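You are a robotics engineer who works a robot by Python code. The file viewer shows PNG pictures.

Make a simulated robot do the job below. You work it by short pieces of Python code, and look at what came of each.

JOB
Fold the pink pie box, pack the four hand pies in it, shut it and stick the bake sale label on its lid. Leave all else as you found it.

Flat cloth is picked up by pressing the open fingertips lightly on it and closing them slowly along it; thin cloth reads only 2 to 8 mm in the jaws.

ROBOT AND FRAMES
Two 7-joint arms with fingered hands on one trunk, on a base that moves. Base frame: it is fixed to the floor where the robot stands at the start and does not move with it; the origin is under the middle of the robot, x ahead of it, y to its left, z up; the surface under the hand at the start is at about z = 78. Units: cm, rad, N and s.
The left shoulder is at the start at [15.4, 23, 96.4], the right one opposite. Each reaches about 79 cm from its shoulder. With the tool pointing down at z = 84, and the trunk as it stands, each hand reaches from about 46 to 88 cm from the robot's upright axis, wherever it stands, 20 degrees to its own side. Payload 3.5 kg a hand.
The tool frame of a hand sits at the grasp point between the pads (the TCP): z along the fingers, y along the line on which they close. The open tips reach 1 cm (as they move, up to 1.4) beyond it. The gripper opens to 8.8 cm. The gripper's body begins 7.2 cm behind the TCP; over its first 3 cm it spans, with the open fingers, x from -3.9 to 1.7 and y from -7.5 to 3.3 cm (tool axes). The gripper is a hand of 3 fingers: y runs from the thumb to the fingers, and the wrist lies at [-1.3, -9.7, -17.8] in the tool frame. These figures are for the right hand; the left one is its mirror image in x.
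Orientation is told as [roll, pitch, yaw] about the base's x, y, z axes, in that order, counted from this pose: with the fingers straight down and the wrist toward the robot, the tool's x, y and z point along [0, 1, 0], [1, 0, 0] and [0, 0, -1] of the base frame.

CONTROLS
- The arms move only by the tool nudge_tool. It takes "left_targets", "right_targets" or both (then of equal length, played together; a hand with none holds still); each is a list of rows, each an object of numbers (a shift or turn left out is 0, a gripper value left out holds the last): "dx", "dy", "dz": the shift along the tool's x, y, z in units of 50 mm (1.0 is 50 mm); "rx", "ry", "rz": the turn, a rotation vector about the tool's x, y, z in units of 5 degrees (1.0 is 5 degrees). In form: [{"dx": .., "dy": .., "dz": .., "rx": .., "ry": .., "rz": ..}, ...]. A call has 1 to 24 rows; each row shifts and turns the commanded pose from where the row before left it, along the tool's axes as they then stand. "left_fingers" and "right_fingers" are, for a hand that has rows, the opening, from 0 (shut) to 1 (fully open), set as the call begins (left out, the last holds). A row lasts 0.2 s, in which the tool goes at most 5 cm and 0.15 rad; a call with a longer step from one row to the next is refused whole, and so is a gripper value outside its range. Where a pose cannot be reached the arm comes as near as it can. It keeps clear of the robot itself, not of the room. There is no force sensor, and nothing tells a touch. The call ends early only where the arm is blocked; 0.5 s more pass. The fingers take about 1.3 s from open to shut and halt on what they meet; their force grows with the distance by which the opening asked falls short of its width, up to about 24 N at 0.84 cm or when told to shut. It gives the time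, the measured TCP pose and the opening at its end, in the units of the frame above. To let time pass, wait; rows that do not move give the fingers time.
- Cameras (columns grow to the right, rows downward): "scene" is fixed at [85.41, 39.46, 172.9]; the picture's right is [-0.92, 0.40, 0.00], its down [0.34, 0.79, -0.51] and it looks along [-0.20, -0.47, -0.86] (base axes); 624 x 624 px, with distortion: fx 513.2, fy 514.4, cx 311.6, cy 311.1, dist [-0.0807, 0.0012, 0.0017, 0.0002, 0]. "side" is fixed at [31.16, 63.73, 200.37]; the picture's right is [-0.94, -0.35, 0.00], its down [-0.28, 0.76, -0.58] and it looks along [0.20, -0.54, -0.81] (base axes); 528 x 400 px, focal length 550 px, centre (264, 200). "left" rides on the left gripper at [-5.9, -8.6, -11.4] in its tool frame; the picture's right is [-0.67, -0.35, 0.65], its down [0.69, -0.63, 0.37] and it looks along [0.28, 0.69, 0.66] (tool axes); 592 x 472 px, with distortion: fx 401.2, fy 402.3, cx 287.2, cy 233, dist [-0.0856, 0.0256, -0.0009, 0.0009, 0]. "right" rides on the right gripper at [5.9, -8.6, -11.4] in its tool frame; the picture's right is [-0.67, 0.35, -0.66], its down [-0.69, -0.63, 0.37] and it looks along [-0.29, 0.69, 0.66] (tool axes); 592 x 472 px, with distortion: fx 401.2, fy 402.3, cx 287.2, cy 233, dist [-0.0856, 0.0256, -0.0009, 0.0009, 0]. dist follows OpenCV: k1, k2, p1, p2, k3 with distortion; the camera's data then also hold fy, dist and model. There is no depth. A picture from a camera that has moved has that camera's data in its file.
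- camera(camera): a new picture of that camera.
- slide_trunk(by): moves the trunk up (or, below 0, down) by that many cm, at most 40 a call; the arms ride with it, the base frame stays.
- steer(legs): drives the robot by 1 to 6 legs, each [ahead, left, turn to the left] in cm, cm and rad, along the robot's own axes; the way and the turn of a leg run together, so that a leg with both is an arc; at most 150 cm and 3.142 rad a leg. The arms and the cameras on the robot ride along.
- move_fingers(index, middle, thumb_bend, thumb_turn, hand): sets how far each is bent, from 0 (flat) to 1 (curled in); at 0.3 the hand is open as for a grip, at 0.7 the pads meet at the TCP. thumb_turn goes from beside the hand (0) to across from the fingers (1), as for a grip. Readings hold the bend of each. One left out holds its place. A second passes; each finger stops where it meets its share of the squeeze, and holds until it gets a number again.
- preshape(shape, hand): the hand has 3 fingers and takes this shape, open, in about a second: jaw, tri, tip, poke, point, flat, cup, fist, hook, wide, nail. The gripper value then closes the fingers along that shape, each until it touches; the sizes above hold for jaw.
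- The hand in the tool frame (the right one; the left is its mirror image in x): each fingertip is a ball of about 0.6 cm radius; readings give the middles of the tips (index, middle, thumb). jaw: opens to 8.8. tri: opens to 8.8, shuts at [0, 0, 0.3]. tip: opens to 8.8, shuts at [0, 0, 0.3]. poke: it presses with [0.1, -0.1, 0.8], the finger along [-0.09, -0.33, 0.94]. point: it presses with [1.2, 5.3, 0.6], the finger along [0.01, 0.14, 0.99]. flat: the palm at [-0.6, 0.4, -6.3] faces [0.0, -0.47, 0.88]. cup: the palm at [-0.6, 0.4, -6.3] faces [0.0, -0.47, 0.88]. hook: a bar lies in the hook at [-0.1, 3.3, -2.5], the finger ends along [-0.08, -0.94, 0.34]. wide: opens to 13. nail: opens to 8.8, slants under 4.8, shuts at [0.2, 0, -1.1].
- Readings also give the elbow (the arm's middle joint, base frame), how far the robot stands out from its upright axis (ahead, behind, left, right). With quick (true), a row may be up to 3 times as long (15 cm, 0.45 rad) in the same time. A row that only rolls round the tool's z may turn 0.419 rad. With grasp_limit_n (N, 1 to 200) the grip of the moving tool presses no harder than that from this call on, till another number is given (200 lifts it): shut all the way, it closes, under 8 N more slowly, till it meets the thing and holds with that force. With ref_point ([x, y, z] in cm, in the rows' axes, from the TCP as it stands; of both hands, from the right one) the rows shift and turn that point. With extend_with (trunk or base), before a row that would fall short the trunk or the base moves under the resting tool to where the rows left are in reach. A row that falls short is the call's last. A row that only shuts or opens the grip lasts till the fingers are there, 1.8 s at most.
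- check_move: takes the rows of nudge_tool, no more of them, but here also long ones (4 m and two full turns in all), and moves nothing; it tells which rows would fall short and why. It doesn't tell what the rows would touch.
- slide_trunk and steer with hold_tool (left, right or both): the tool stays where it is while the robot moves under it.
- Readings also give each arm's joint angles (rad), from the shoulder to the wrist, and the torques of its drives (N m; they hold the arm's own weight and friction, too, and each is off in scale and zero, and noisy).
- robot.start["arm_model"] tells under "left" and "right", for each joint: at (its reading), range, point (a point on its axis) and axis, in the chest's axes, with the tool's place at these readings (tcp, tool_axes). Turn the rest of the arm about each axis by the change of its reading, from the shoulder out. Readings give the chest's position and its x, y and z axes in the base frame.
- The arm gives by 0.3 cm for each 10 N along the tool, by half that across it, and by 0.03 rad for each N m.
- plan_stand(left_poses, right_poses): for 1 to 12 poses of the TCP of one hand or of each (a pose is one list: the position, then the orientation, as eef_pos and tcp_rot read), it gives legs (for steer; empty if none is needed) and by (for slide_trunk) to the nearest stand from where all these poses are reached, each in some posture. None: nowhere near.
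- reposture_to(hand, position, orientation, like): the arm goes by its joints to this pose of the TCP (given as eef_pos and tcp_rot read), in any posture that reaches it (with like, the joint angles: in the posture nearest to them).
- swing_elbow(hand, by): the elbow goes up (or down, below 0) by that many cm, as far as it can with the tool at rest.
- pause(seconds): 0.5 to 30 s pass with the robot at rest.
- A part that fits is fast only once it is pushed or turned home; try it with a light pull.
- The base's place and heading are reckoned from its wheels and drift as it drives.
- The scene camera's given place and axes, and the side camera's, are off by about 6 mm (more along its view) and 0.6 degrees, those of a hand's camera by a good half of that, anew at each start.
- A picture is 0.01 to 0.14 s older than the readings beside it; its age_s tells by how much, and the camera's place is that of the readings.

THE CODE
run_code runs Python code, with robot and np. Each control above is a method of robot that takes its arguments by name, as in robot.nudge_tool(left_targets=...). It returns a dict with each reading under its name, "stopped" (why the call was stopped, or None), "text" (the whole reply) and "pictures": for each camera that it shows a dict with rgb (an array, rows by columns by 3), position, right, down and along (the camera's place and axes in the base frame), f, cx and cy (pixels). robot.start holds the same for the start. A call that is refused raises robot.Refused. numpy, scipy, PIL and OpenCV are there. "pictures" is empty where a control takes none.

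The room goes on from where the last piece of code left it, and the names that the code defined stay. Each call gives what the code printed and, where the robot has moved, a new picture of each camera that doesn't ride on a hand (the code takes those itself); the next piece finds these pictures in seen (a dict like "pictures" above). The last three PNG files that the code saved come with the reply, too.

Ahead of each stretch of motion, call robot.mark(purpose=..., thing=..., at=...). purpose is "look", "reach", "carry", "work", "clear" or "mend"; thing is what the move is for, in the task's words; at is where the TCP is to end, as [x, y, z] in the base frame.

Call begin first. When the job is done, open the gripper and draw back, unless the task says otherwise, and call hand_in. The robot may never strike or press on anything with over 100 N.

Request:
begin()

```text
The code runs in /workdir/runs/start0.
time: 0.0
left_eef_pos: [46.77, 0.33, 97.77]
left_tcp_rot: [0.002, 0.0, 0.0]
left_width: 8.75
left_shape: jaw
left_bend: [0.3, 0.3, 0.3, 0.97]
left_fingertips: [[-0.48, 4.86, 0.16], [0.99, 5.0, 0.24], [-0.08, -5.03, 0.05]]
left_joint angles: [2.543, 0.895, -1.292, 2.037, 2.288, -2.046, 2.384]
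left_joint torques: [14.69, 2.91, 6.81, -2.1, -0.09, -0.2, 0.02]
left_elbow: [38.84, 30.23, 113.92]
right_eef_pos: [36.63, -39.87, 106.93]
right_tcp_rot: [0.001, 0.003, 0.001]
right_width: 8.76
right_shape: jaw
right_bend: [0.3, 0.3, 0.3, 0.97]
right_fingertips: [[0.51, 4.95, 0.18], [-0.83, 5.04, 0.36], [-0.01, -5.0, 0.09]]
right_joint angles: [1.613, 2.569, -0.557, 1.995, 2.806, -1.693, 0.763]
right_joint torques: [-1.02, 2.9, 3.57, -3.16, -0.06, 0.19, -0.01]
right_elbow: [2.52, -45.91, 109.79]
trunk travel left (down, up): [-5.4, 40.1]
robot x, y, heading: [-0.13, -0.02, 0.005]
stands out: [53.1, 24.7, 35.7, 53.3]
chest position: [9.59, -0.02, 95.13]
chest axes: [[0.9117, 0.0005, -0.411], [0.0, 1.0, 0.0012], [0.411, -0.0011, 0.9117]]
at 0 s; pictures: scene, side
```

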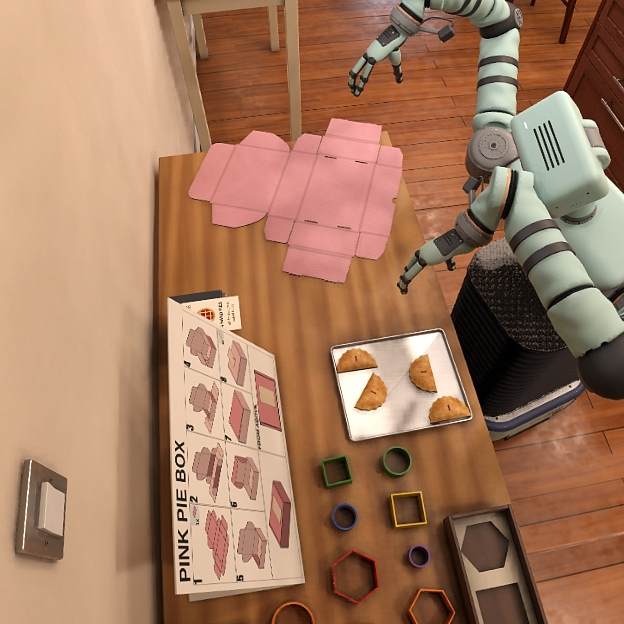

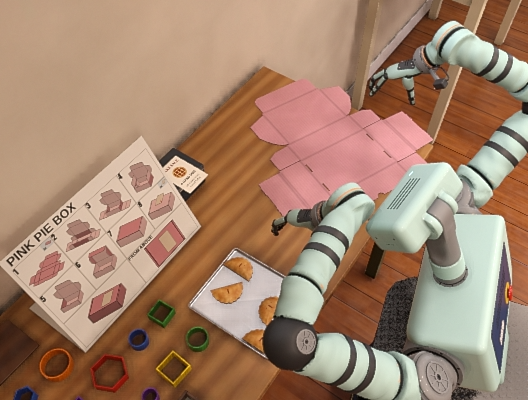

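```python
import cv2, json
from PIL import Image
print(robot.start.keys())
print(robot.start["arm_model"])
P={}
for c in ['scene','side','left','right']:
    r=robot.camera(camera=c)
    P[c]=r['pictures'][c]
    print(c,{k:v for k,v in P[c].items() if k!='rgb'})
def save(a,name,s=1,box=None):
    if isinstance(a,dict): a=a['rgb']
    if box: a=a[box[1]:box[3],box[0]:box[2]]
    a=cv2.resize(np.ascontiguousarray(a),None,fx=s,fy=s,interpolation=cv2.INTER_CUBIC)
    Image.fromarray(a).save(name)
save(P['left'],'l.png',1.5);save(P['right'],'r.png',1.5)
save(P['scene'],'s.png',4,(170,100,420,300))
```

```text
dict_keys(['stopped', 'text', 'time', 'left_eef_pos', 'left_tcp_rot', 'left_width', 'left_shape', 'left_bend', 'left_fingertips', 'left_joint angles', 'left_joint torques', 'left_elbow', 'right_eef_pos', 'right_tcp_rot', 'right_width', 'right_shape', 'right_bend', 'right_fingertips', 'right_joint angles', 'right_joint torques', 'right_elbow', 'trunk travel left (down, up)', 'robot x, y, heading', 'stands out', 'chest position', 'chest axes', 'pictures', 'arm_model'])
{'left': {'at': [2.54382, 0.89483, -1.29137, 2.03715, 2.28865, -2.0457, 2.38464], 'range': [[-1.15192, 2.96706], [-0.40143, 2.56563], [-2.56563, 2.56563], [0.03491, 2.51327], [-2.86234, 2.86234], [-2.86234, 2.86234], [-3.00197, 3.00197]], 'point': [[3.61, 17.41, -0.01], [4.72, 23.08, 3.46], [8.9, 26.1, 10.88], [18.88, 30.42, 29.17], [18.86, 21.03, 31.12], [16.09, 1.83, 29.85], [20.92, 1.83, 27.22]], 'axis': [[0.0007, -0.9557, -0.2945], [-0.8287, -0.1653, 0.5347], [-0.4631, -0.3337, -0.8211], [0.8832, -0.0971, -0.4588], [0.1427, 0.9876, 0.0657], [-0.7231, 0.6298, -0.2838], [-0.8783, 0.0012, 0.4781]], 'slides': [False, False, False, False, False, False, False], 'tcp': [32.26, 0.54, 17.67], 'tool_axes': [[0.0008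, 1.0, -0.0011], [0.9104, -0.0003, 0.4137], [0.4137, -0.0013, -0.9104]]}, 'right': {'at': [1.61286, 2.56825, -0.55589, 1.99509, 2.80614, -1.69314, 0.76358], 'range': [[-1.15192, 2.96706], [-0.40143, 2.56563], [-2.56563, 2.56563], [0.03491, 2.51327], [-2.86234, 2.86234], [-2.86234, 2.86234], [-3.00197, 3.00197]], 'point': [[3.59, -17.19, 0.02], [5.57, -23.31, 2.02], [-0.24, -29.99, 3.82], [-12.74, -45.78, 10.7], [-8.53, -45.58, 19.32], [3.07, -40.85, 34.18], [7.9, -40.86, 31.55]], 'axis': [[-0.0016, -0.955, 0.2966], [0.0456, -0.2963, -0.954], [-0.6429, -0.7397, 0.199], [-0.6735, 0.6696, 0.313], [0.5971, 0.2433, 0.7644], [0.7252, -0.6258, 0.2871], [0.8783, -0.0009, -0.4782]], 'slides': [False, False, False, False, False, False, False], 'tcp': [19.25, -39.6, 21.99], 'tool_axes': [[0.0006, 1.0, -0.0006], [0.9105, -0.0003, 0.4136], [0.4136, -0.0008, -0.9105]]}}
scene {'position': array([ 85.41,  39.46, 172.9 ]), 'right': array([-0.9172,  0.3984,  0.    ]), 'down': array([ 0.3426,  0.7886, -0.5106]), 'along': array([-0.2034, -0.4683, -0.8598]), 'f': 513.2, 'cx': 311.6, 'cy': 311.1, 'fy': 514.4, 'dist': array([-0.0807,  0.0012,  0.0017,  0.0002,  0.    ]), 'model': 'radial', 'age_s': 0.063}
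side {'position': array([ 31.16,  63.73, 200.37]), 'right': array([-0.9367, -0.3501,  0.    ]), 'down': array([-0.2849,  0.7624, -0.581 ]), 'along': array([ 0.2034, -0.5442, -0.8139]), 'f': 549.5, 'cx': 264.0, 'cy': 200.0, 'age_s': 0.059}
left {'position': array([ 38.32,  -5.76, 109.19]), 'right': array([-0.3506, -0.669 , -0.6553]), 'down': array([-0.6306,  0.6859, -0.363 ]), 'along': array([ 0.6925,  0.2859, -0.6624]), 'f': 401.2, 'cx': 287.2, 'cy': 233.0, 'fy': 402.3, 'dist': array([-0.0856,  0.0256, -0.0009,  0.0009,  0.    ]), 'model': 'radial', 'age_s': 0.042}
right {'position': array([ 28.09, -34.18, 118.37]), 'right': array([ 0.3493, -0.6711,  0.654 ]), 'down': array([-0.6305, -0.6847, -0.3659]), 'along': array([ 0.6932, -0.2845, -0.6621]), 'f': 401.2, 'cx': 287.2, 'cy': 233.0, 'fy': 402.3, 'dist': array([-0.0856,  0.0256, -0.0009,  0.0009,  0.    ]), 'model': 'radial', 'age_s': 0.048}
at 0 s; pictures: l.png, r.png, s.png
```

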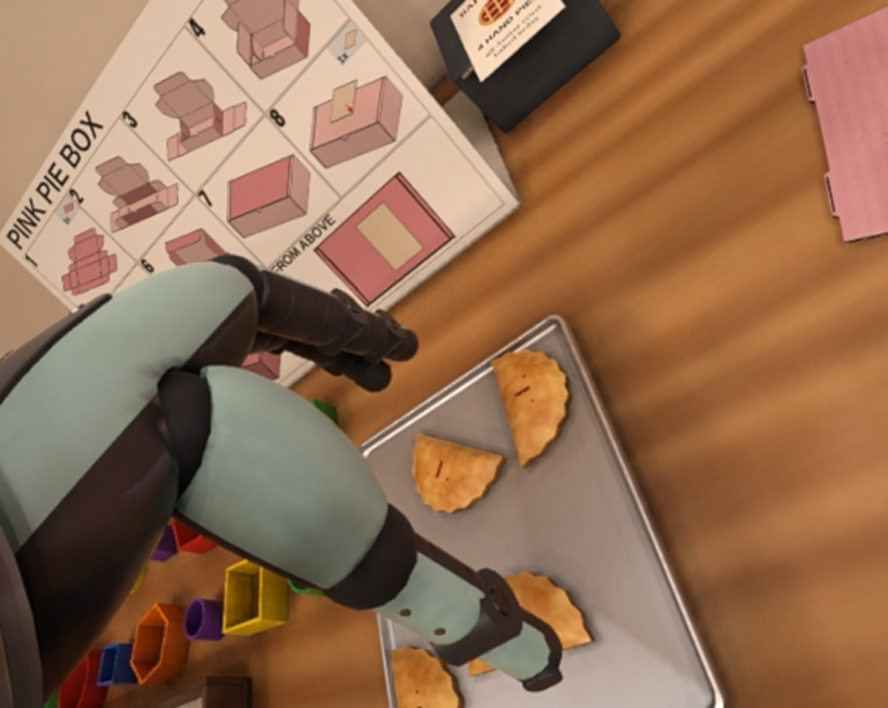

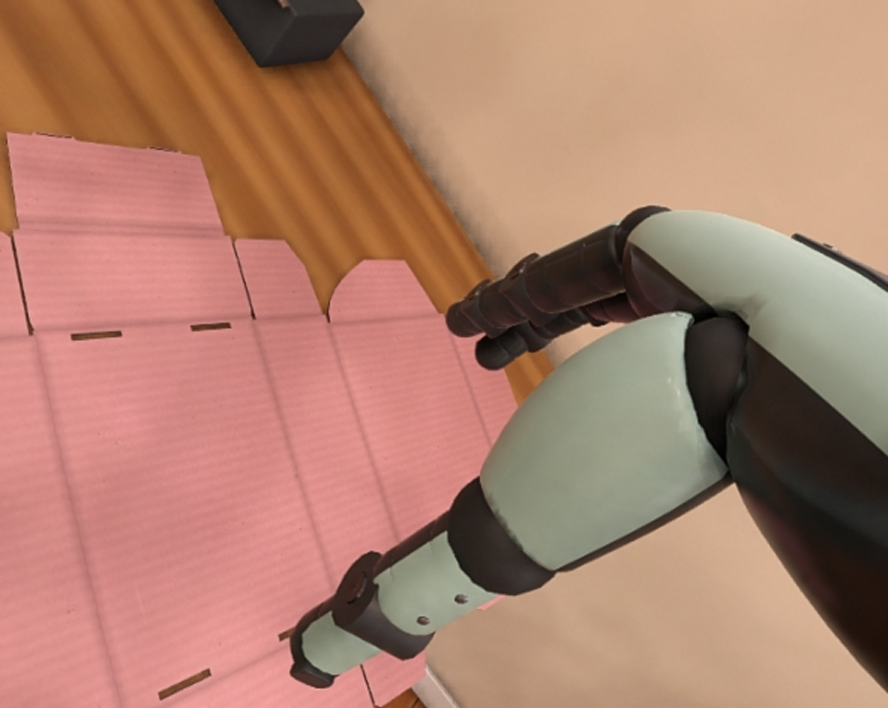

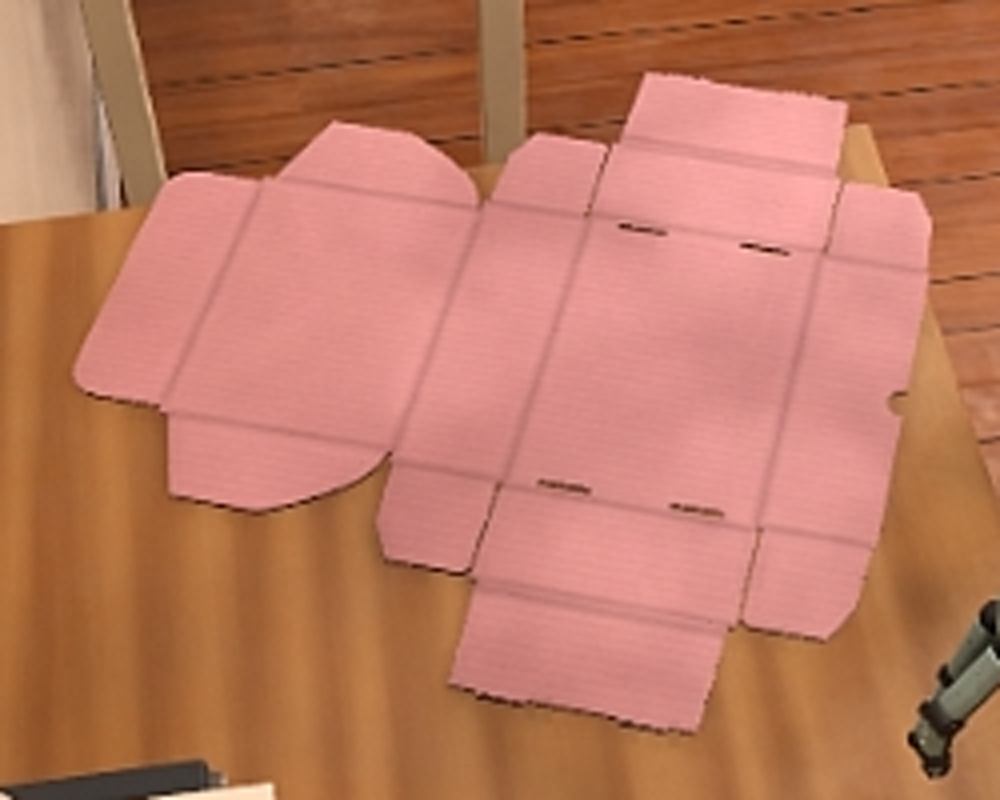

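```python
def K_(p):
    return np.array([[p['f'],0,p['cx']],[0,p.get('fy',p['f']),p['cy']],[0,0,1.]]), np.array(p.get('dist',np.zeros(5)),float)
def Rc(p):
    R=np.array([p['right'],p['down'],p['along']],float)
    u,s,vt=np.linalg.svd(R); return u@vt
def proj(p,X):
    X=np.atleast_2d(np.array(X,float)); K,d=K_(p)
    Y=(X-p['position'])@Rc(p).T
    x=Y[:,0]/Y[:,2]; y=Y[:,1]/Y[:,2]; r2=x*x+y*y
    k=1+d[0]*r2+d[1]*r2**2+d[4]*r2**3
    xd=x*k+2*d[2]*x*y+d[3]*(r2+2*x*x); yd=y*k+d[2]*(r2+2*y*y)+2*d[3]*x*y
    o=np.stack([K[0,0]*xd+K[0,2],K[1,1]*yd+K[1,2]],1)
    o[(Y[:,2]<=0)|(r2>2.2)]=-1e4
    return o
def ray(p,uv):
    K,d=K_(p)
    n=cv2.undistortPoints(np.array(uv,float).reshape(-1,1,2),K,d).reshape(-1,2)
    D=np.c_[n,np.ones(len(n))]@Rc(p)
    return D/np.linalg.norm(D,axis=1,keepdims=True)
def onz(p,uv,z):
    D=ray(p,uv); t=(z-p['position'][2])/D[:,2]
    return p['position']+D*t[:,None]
def tri(obs):
    A=np.zeros((3,3));b=np.zeros(3)
    for p,uv in obs:
        d=ray(p,uv)[0]; M=np.eye(3)-np.outer(d,d); A+=M; b+=M@p['position']
    X=np.linalg.solve(A,b)
    return X,[np.round(proj(p,X)[0]-uv,1) for p,uv in obs]
def ortho(p,z,x0,x1,y0,y1,s=12,grid=5):
    # up = +x, left = +y
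    xs=x1-np.arange(int((x1-x0)*s))/s; ys=y1-np.arange(int((y1-y0)*s))/s
    XX,YY=np.meshgrid(xs,ys,indexing='ij')
    uv=proj(p,np.c_[XX.ravel(),YY.ravel(),np.full(XX.size,z)]).reshape(*XX.shape,2).astype(np.float32)
    im=cv2.remap(p['rgb'],uv[...,0],uv[...,1],cv2.INTER_CUBIC)
    if grid:
        for x in np.arange(np.ceil(x0/grid)*grid,x1,grid):
            r=int(round((x1-x)*s)); cv2.line(im,(0,r),(10,r),(255,255,255),1); cv2.putText(im,'%d'%x,(12,r+4),0,0.4,(255,255,255),1)
            for y in np.arange(np.ceil(y0/grid)*grid,y1,grid):
                cv2.circle(im,(int(round((y1-y)*s)),r),1,(0,255,255),-1)
        for y in np.arange(np.ceil(y0/grid)*grid,y1,grid):
            c=int(round((y1-y)*s)); cv2.line(im,(c,0),(c,10),(255,255,255),1); cv2.putText(im,'%d'%y,(c-10,22),0,0.4,(255,255,255),1)
    return im
def quad(p,q,W,H):
    M=cv2.getPerspectiveTransform(np.float32(q),np.float32([[0,0],[W,0],[W,H],[0,H]]))
    return cv2.warpPerspective(p['rgb'],M,(W,H),flags=cv2.INTER_CUBIC)
save(quad(P['scene'],[[176,595],[167,297],[275,354],[305,583]],1260,900),'a.png')
save(quad(P['side'],[[0,263],[141,136],[201,225],[84,352]],1260,900),'b.png')
save(ortho(P['scene'],78,25,100,-60,45,s=12),'c.png')
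```

```text
at 0 s; pictures: a.png, b.png, c.png
```

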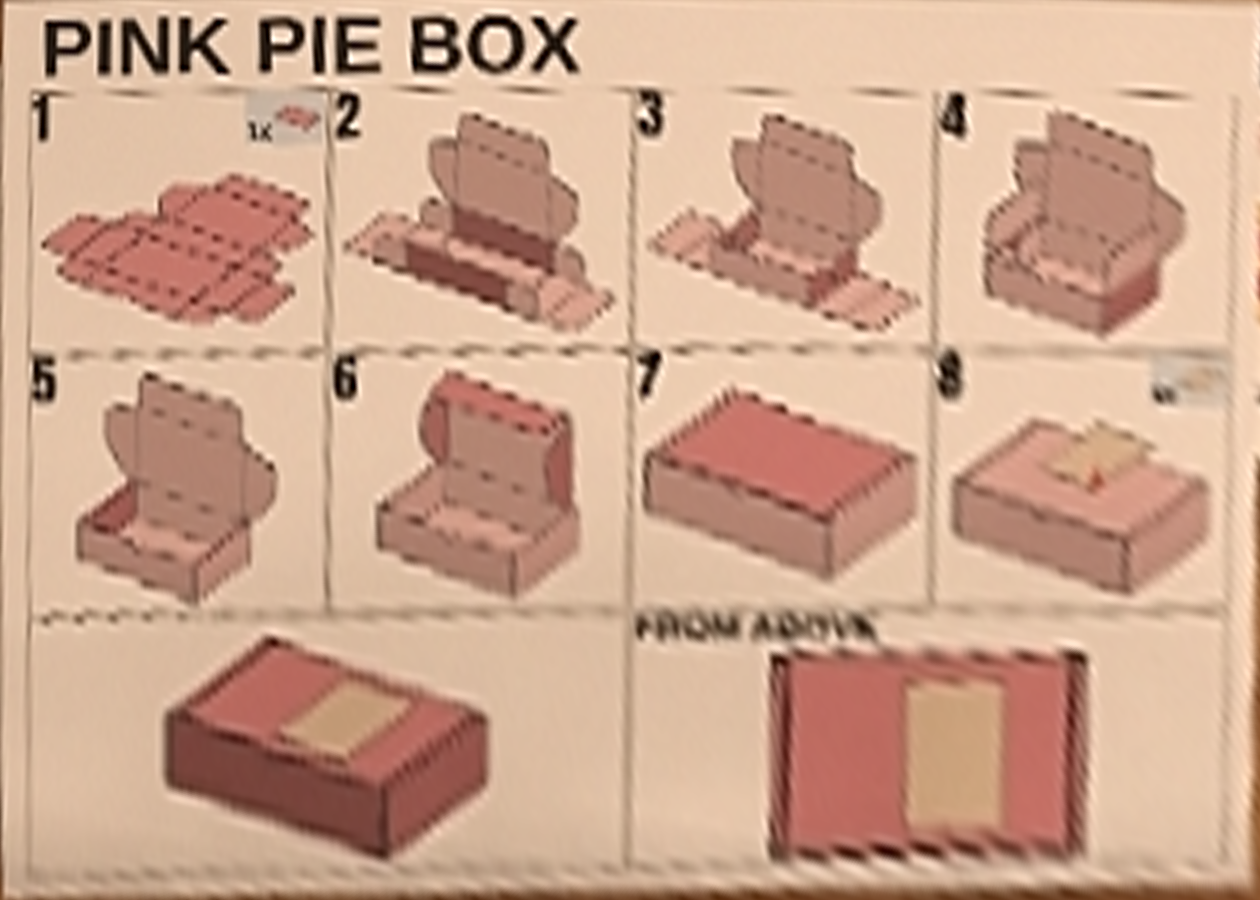

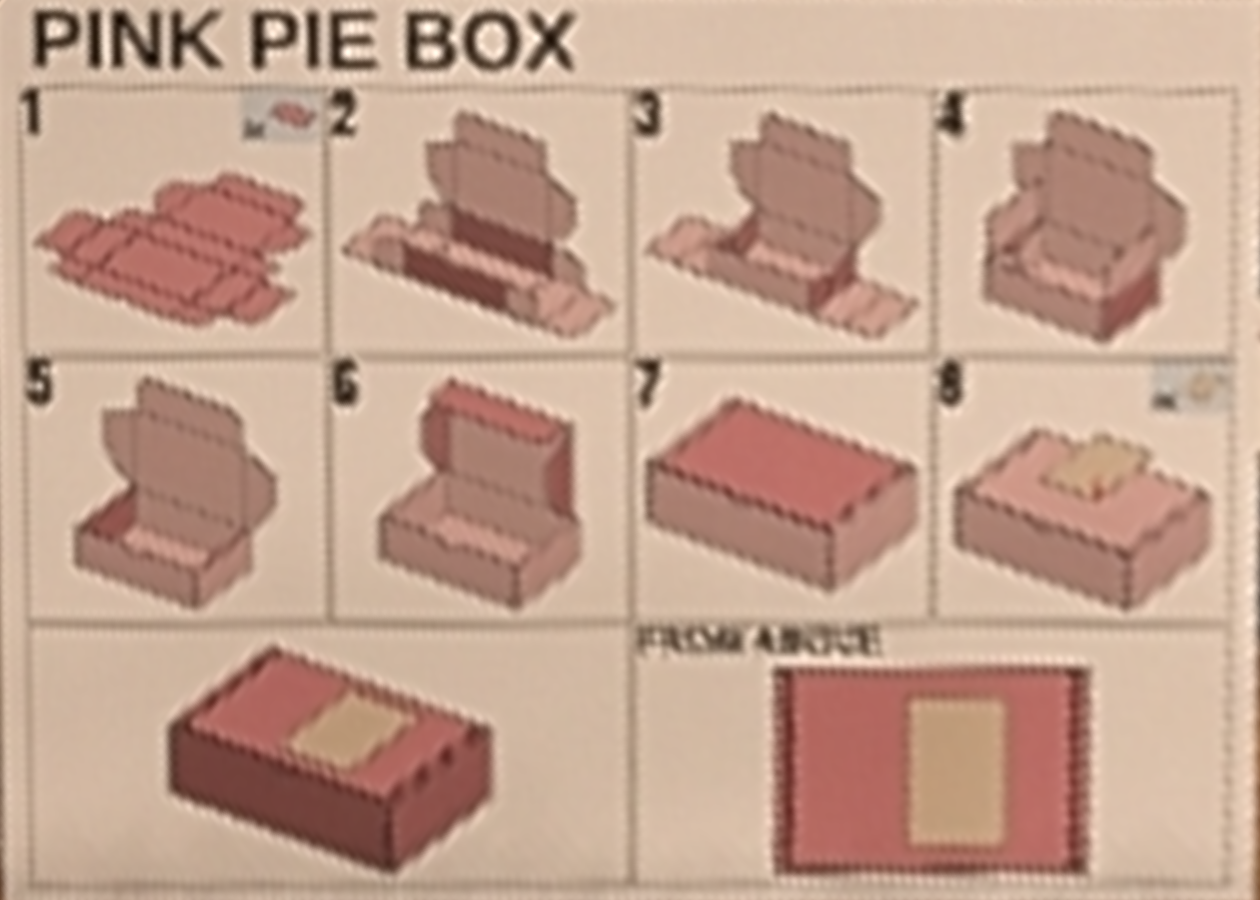

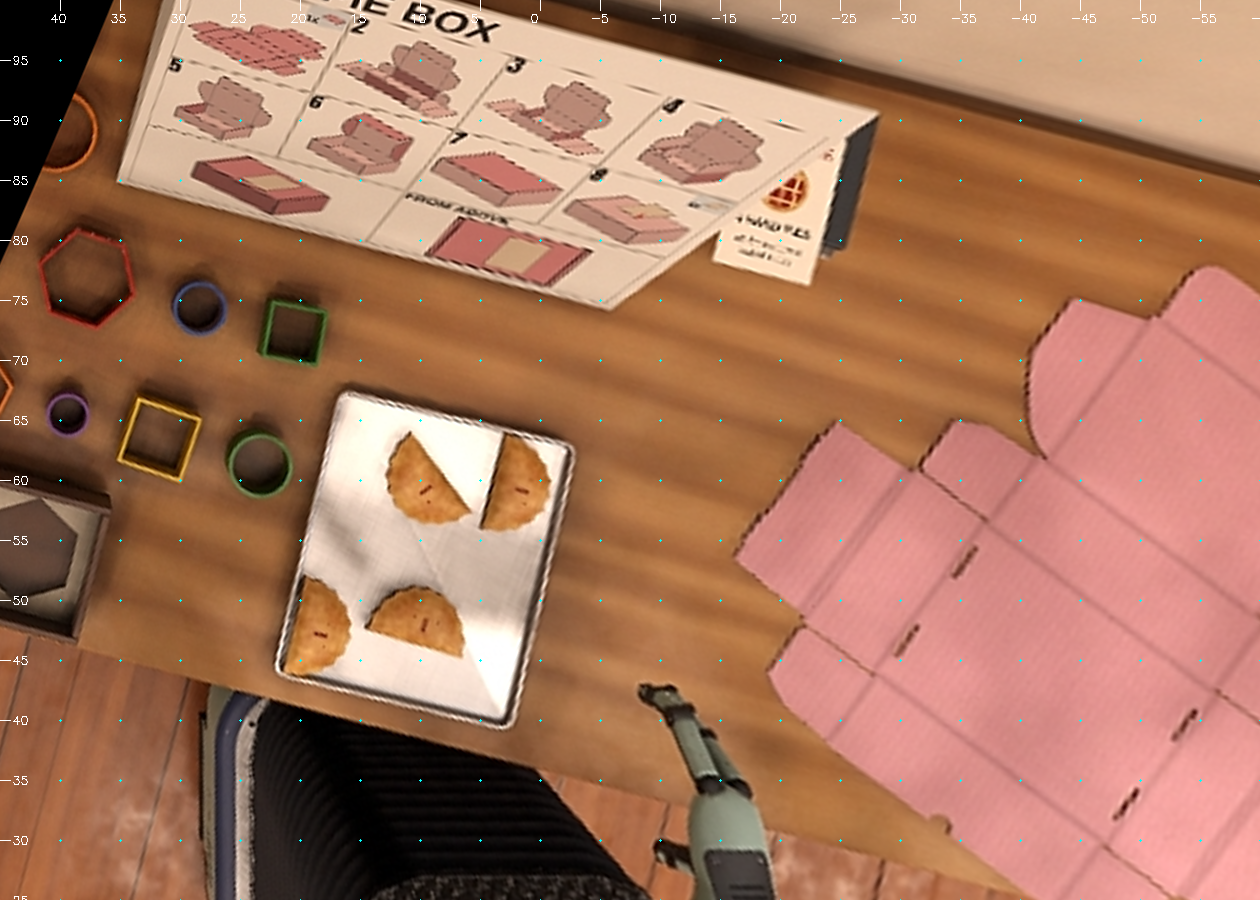

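```python
save(ortho(P['scene'],78.2,10,95,-85,0,s=13),'a.png')
save(ortho(P['side'],78.2,10,95,-85,0,s=13),'b.png')
save(ortho(P['right'],78.2,10,95,-85,0,s=13),'c.png')
```

```text
at 0 s; pictures: a.png, b.png, c.png
```

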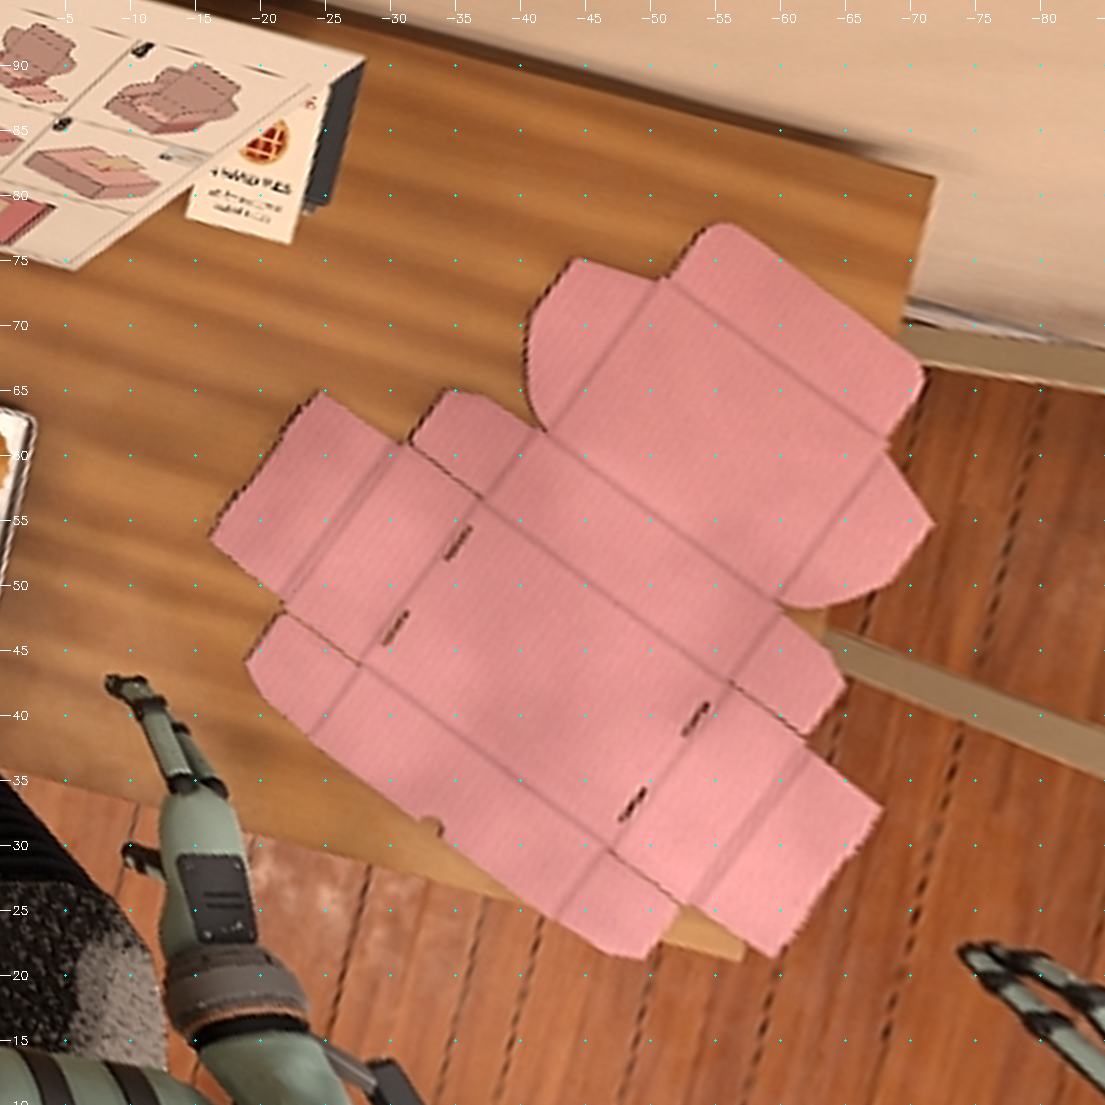

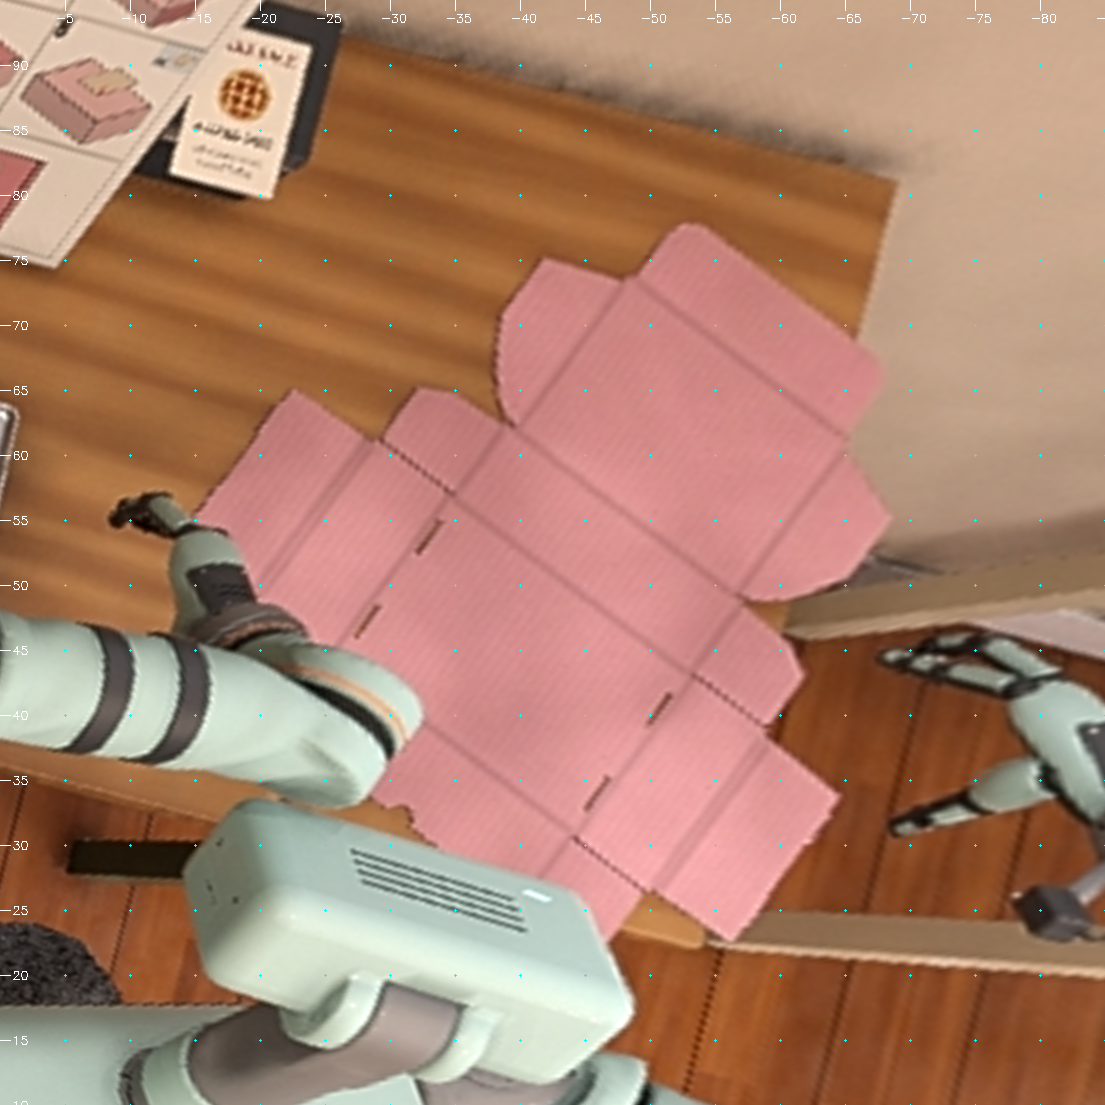

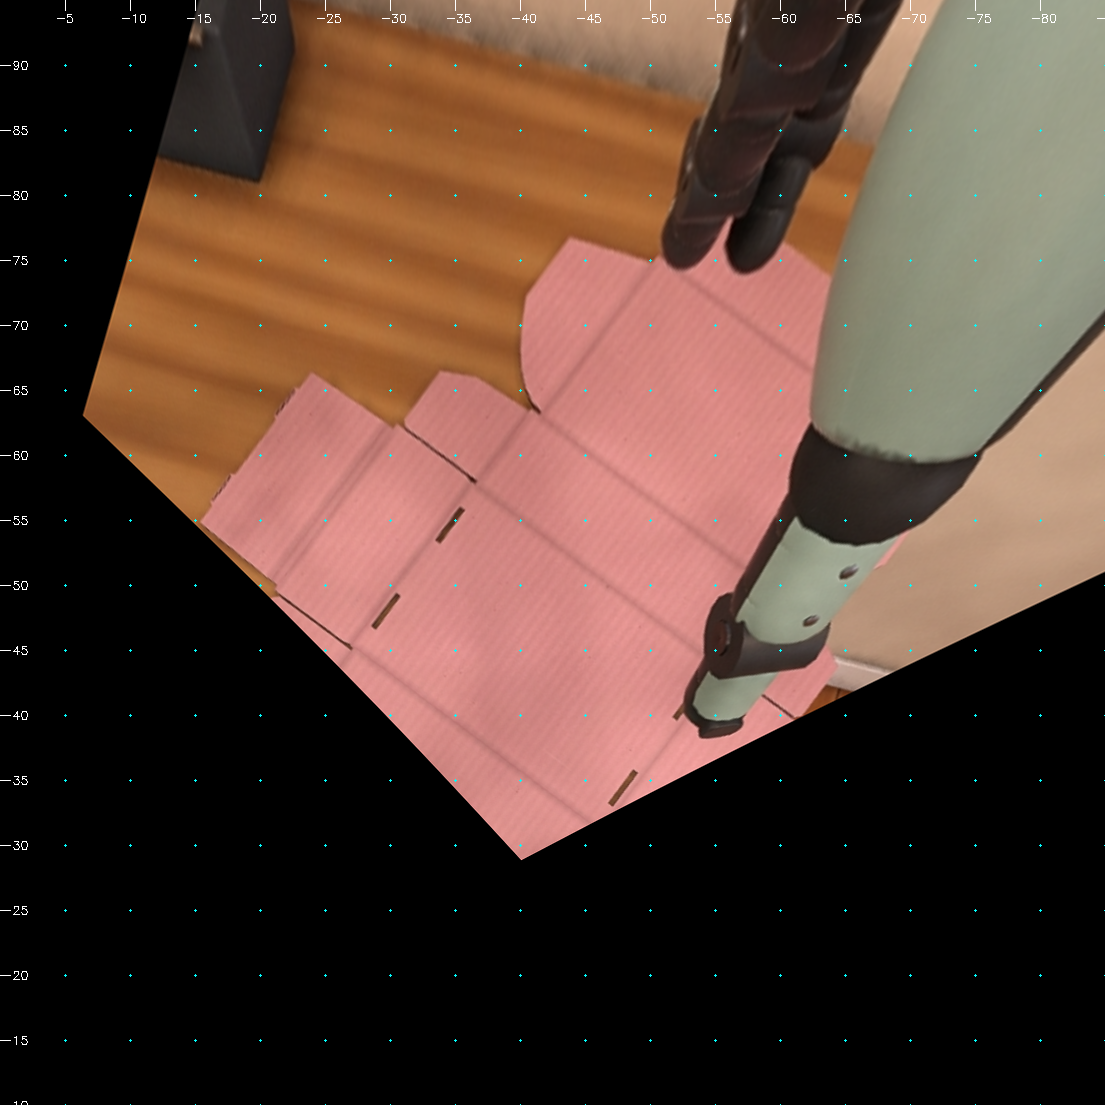

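```python
from scipy.spatial.transform import Rotation as Rot
R0=np.array([[0,1,0],[1,0,0],[0,0,-1.]]).T
def rpy2R(r): return Rot.from_euler('xyz',r).as_matrix()@R0
def R2rpy(R): return Rot.from_matrix(R@R0.T).as_euler('xyz')
S=robot.camera(camera='scene')
def pose(h,s=None):
    s=s or S
    return np.array(s[h+'_eef_pos'],float), rpy2R(s[h+'_tcp_rot'])
def tips(h,s=None):
    s=s or S
    p,R=pose(h,s); return p+np.array(s[h+'_fingertips'])@R.T
def zoom(p,box,s,pts=None,step=10):
    a=p['rgb'][box[1]:box[3],box[0]:box[2]]
    a=cv2.resize(np.ascontiguousarray(a),None,fx=s,fy=s,interpolation=cv2.INTER_CUBIC)
    f=lambda u,v:(int(round((u-box[0]+.5)*s-.5)),int(round((v-box[1]+.5)*s-.5)))
    if step:
        for u in range(-(-box[0]//step)*step,box[2],step):
            c=f(u,0)[0]; cv2.line(a,(c,0),(c,6),(255,255,0),1); cv2.putText(a,str(u),(c-12,17),0,0.36,(255,255,0),1)
        for v in range(-(-box[1]//step)*step,box[3],step):
            r=f(0,v)[1]; cv2.line(a,(0,r),(6,r),(255,255,0),1); cv2.putText(a,str(v),(8,r+4),0,0.36,(255,255,0),1)
    if pts is not None:
        for u,v in proj(p,pts): cv2.drawMarker(a,f(u,v),(0,255,0),cv2.MARKER_CROSS,8,1)
    return a
T=np.r_[tips('left'),tips('right')]
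print(T)
for c in ['scene','side']: print(proj(P[c],T).round(1))
print(proj(P['left'],T[:3]),proj(P['right'],T[3:]))
a=np.vstack([np.hstack([zoom(P['scene'],(385,235,465,305),7,T),zoom(P['scene'],(335,40,415,110),7,T)]),
 np.hstack([zoom(P['side'],(255,185,335,255),7,T),zoom(P['side'],(350,50,430,120),7,T)])])
save(a,'a.png')
save(zoom(P['left'],(500,0,592,180),6),'b.png')
save(zoom(P['right'],(0,70,260,250),5),'c.png')
```

```text
Traceback (most recent call last):
  File "code4", line 25, in <module>
    T=np.r_[tips('left'),tips('right')]
            ~~~~^^^^^^^^
  File "code4", line 12, in tips
    p,R=pose(h,s); return p+np.array(s[h+'_fingertips'])@R.T
        ~~~~^^^^^
  File "code4", line 9, in pose
    return np.array(s[h+'_eef_pos'],float), rpy2R(s[h+'_tcp_rot'])
                    ~^^^^^^^^^^^^^^
KeyError: 'left_eef_pos'
at 0 s; pictures: none, as the robot has not moved
```

```python
print(S.keys(), S['text'])
S=robot.start
T=np.r_[tips('left'),tips('right')]
print(T)
for c in ['scene','side']: print(proj(P[c],T).round(1))
print(proj(P['left'],T[:3]),proj(P['right'],T[3:]))
a=np.vstack([np.hstack([zoom(P['scene'],(385,235,465,305),7,T),zoom(P['scene'],(335,40,415,110),7,T)]),
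 np.hstack([zoom(P['side'],(255,185,335,255),7,T),zoom(P['side'],(350,50,430,120),7,T)])])
save(a,'a.png')
save(zoom(P['left'],(500,0,592,180),6),'b.png')
save(zoom(P['right'],(0,70,260,250),5),'c.png')
```

```text
dict_keys(['stopped', 'text', 'taken', 'pictures']) taken
[[ 51.63        -0.14967904  97.60904032]
 [ 51.77         1.32047802  97.53198048]
 [ 41.74         0.25010016  97.7198401 ]
 [ 41.5789266  -39.35487107 106.73566092]
 [ 41.66972195 -40.69460028 106.55405183]
 [ 31.62976488 -39.88491024 106.85499043]]
[[397.9 286.3]
 [401.2 293.2]
 [447.2 269.5]
 [354.9  97.5]
 [351.5  94.6]
 [396.6  84.1]]
[[278.3 223.2]
 [275.5 228.4]
 [320.3 237.6]
 [371.6  89. ]
 [372.5  85.9]
 [412.5  97.2]]
[[269.17724135 225.60494392]
 [249.07969292 245.82069773]
 [364.19429684 438.69441795]] [[299.65517647 217.70484593]
 [316.34236047 237.67463749]
 [204.83438286 430.32587548]]
at 0 s; pictures: a.png, b.png, c.png
```

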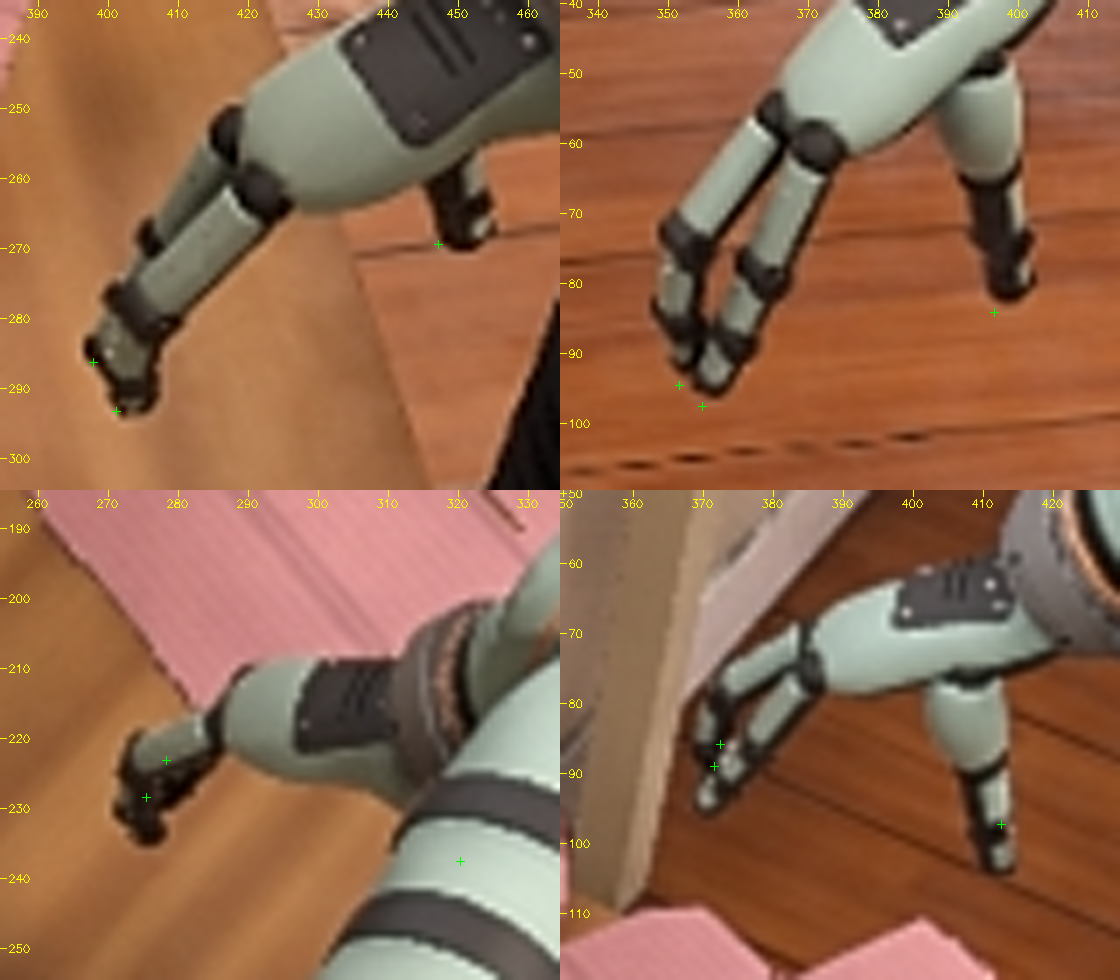

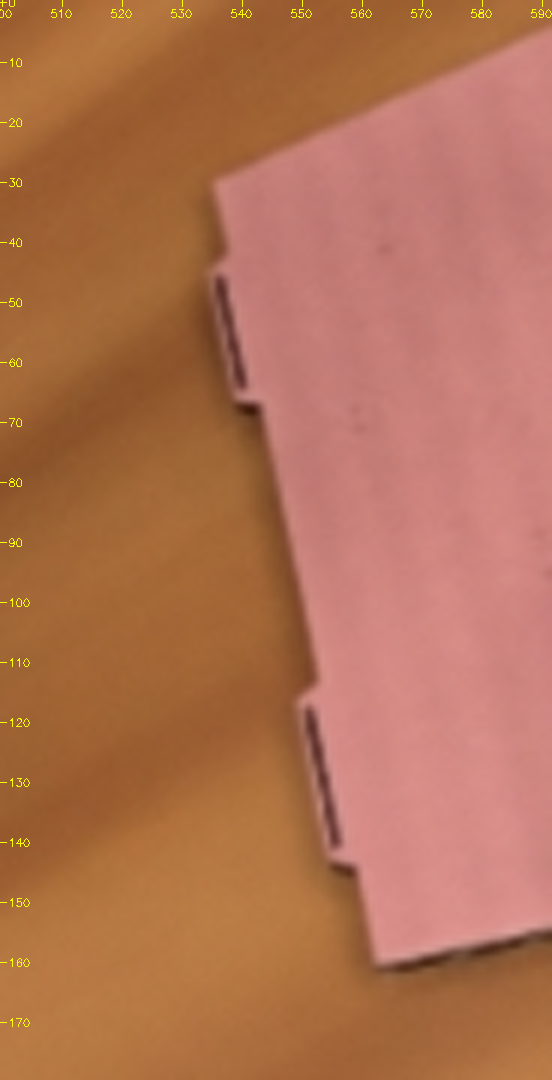

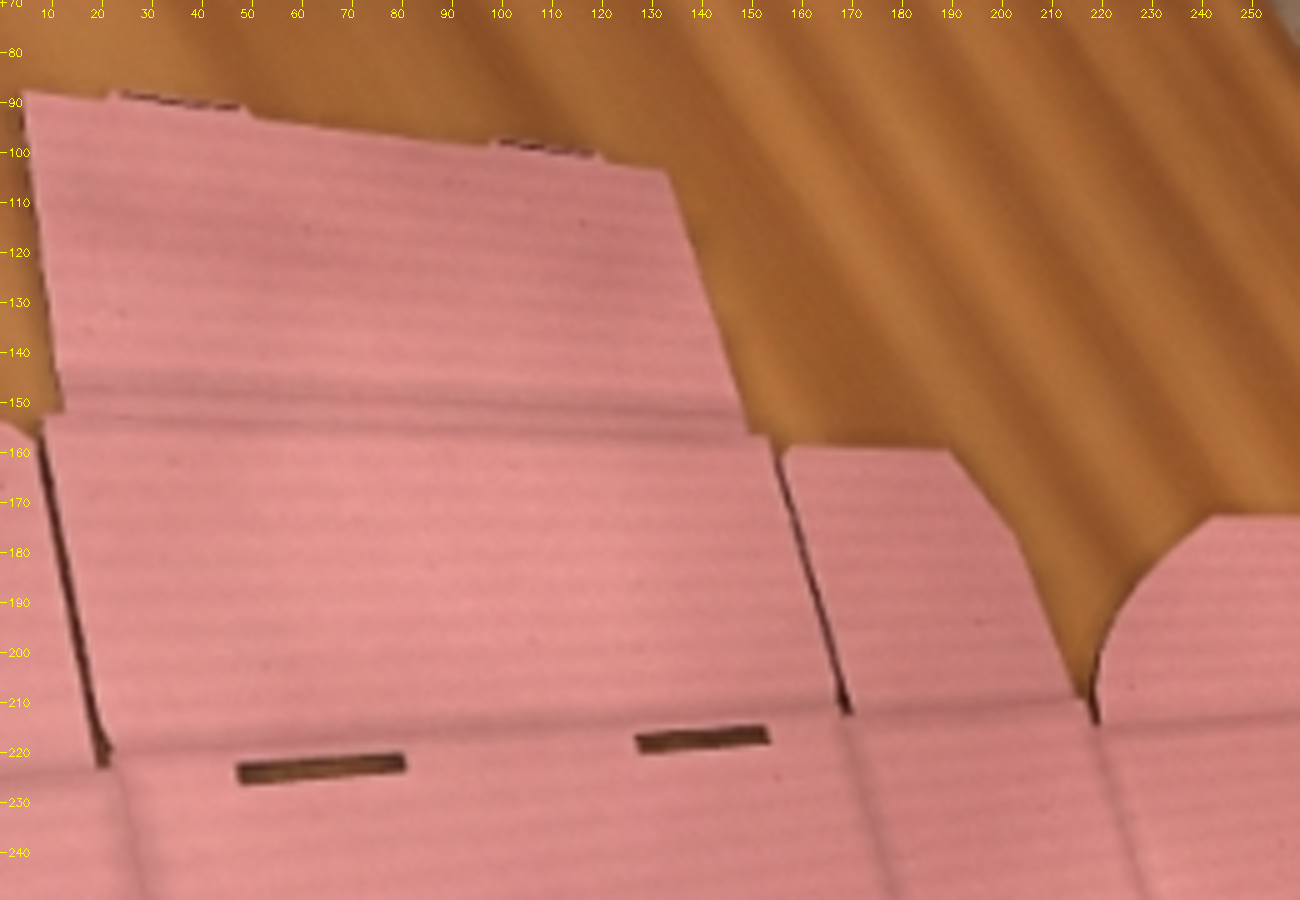

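```python
save(np.hstack([zoom(P['scene'],(160,280,290,370),5),zoom(P['side'],(110,140,240,230),5)]),'a.png')
save(np.hstack([zoom(P['scene'],(325,320,480,450),4),zoom(P['side'],(180,235,335,365),4)]),'b.png')
save(np.hstack([zoom(P['left'],(260,0,420,160),4),zoom(P['left'],(240,195,400,355),4)]),'c.png')
```

```text
at 0 s; pictures: a.png, b.png, c.png
```

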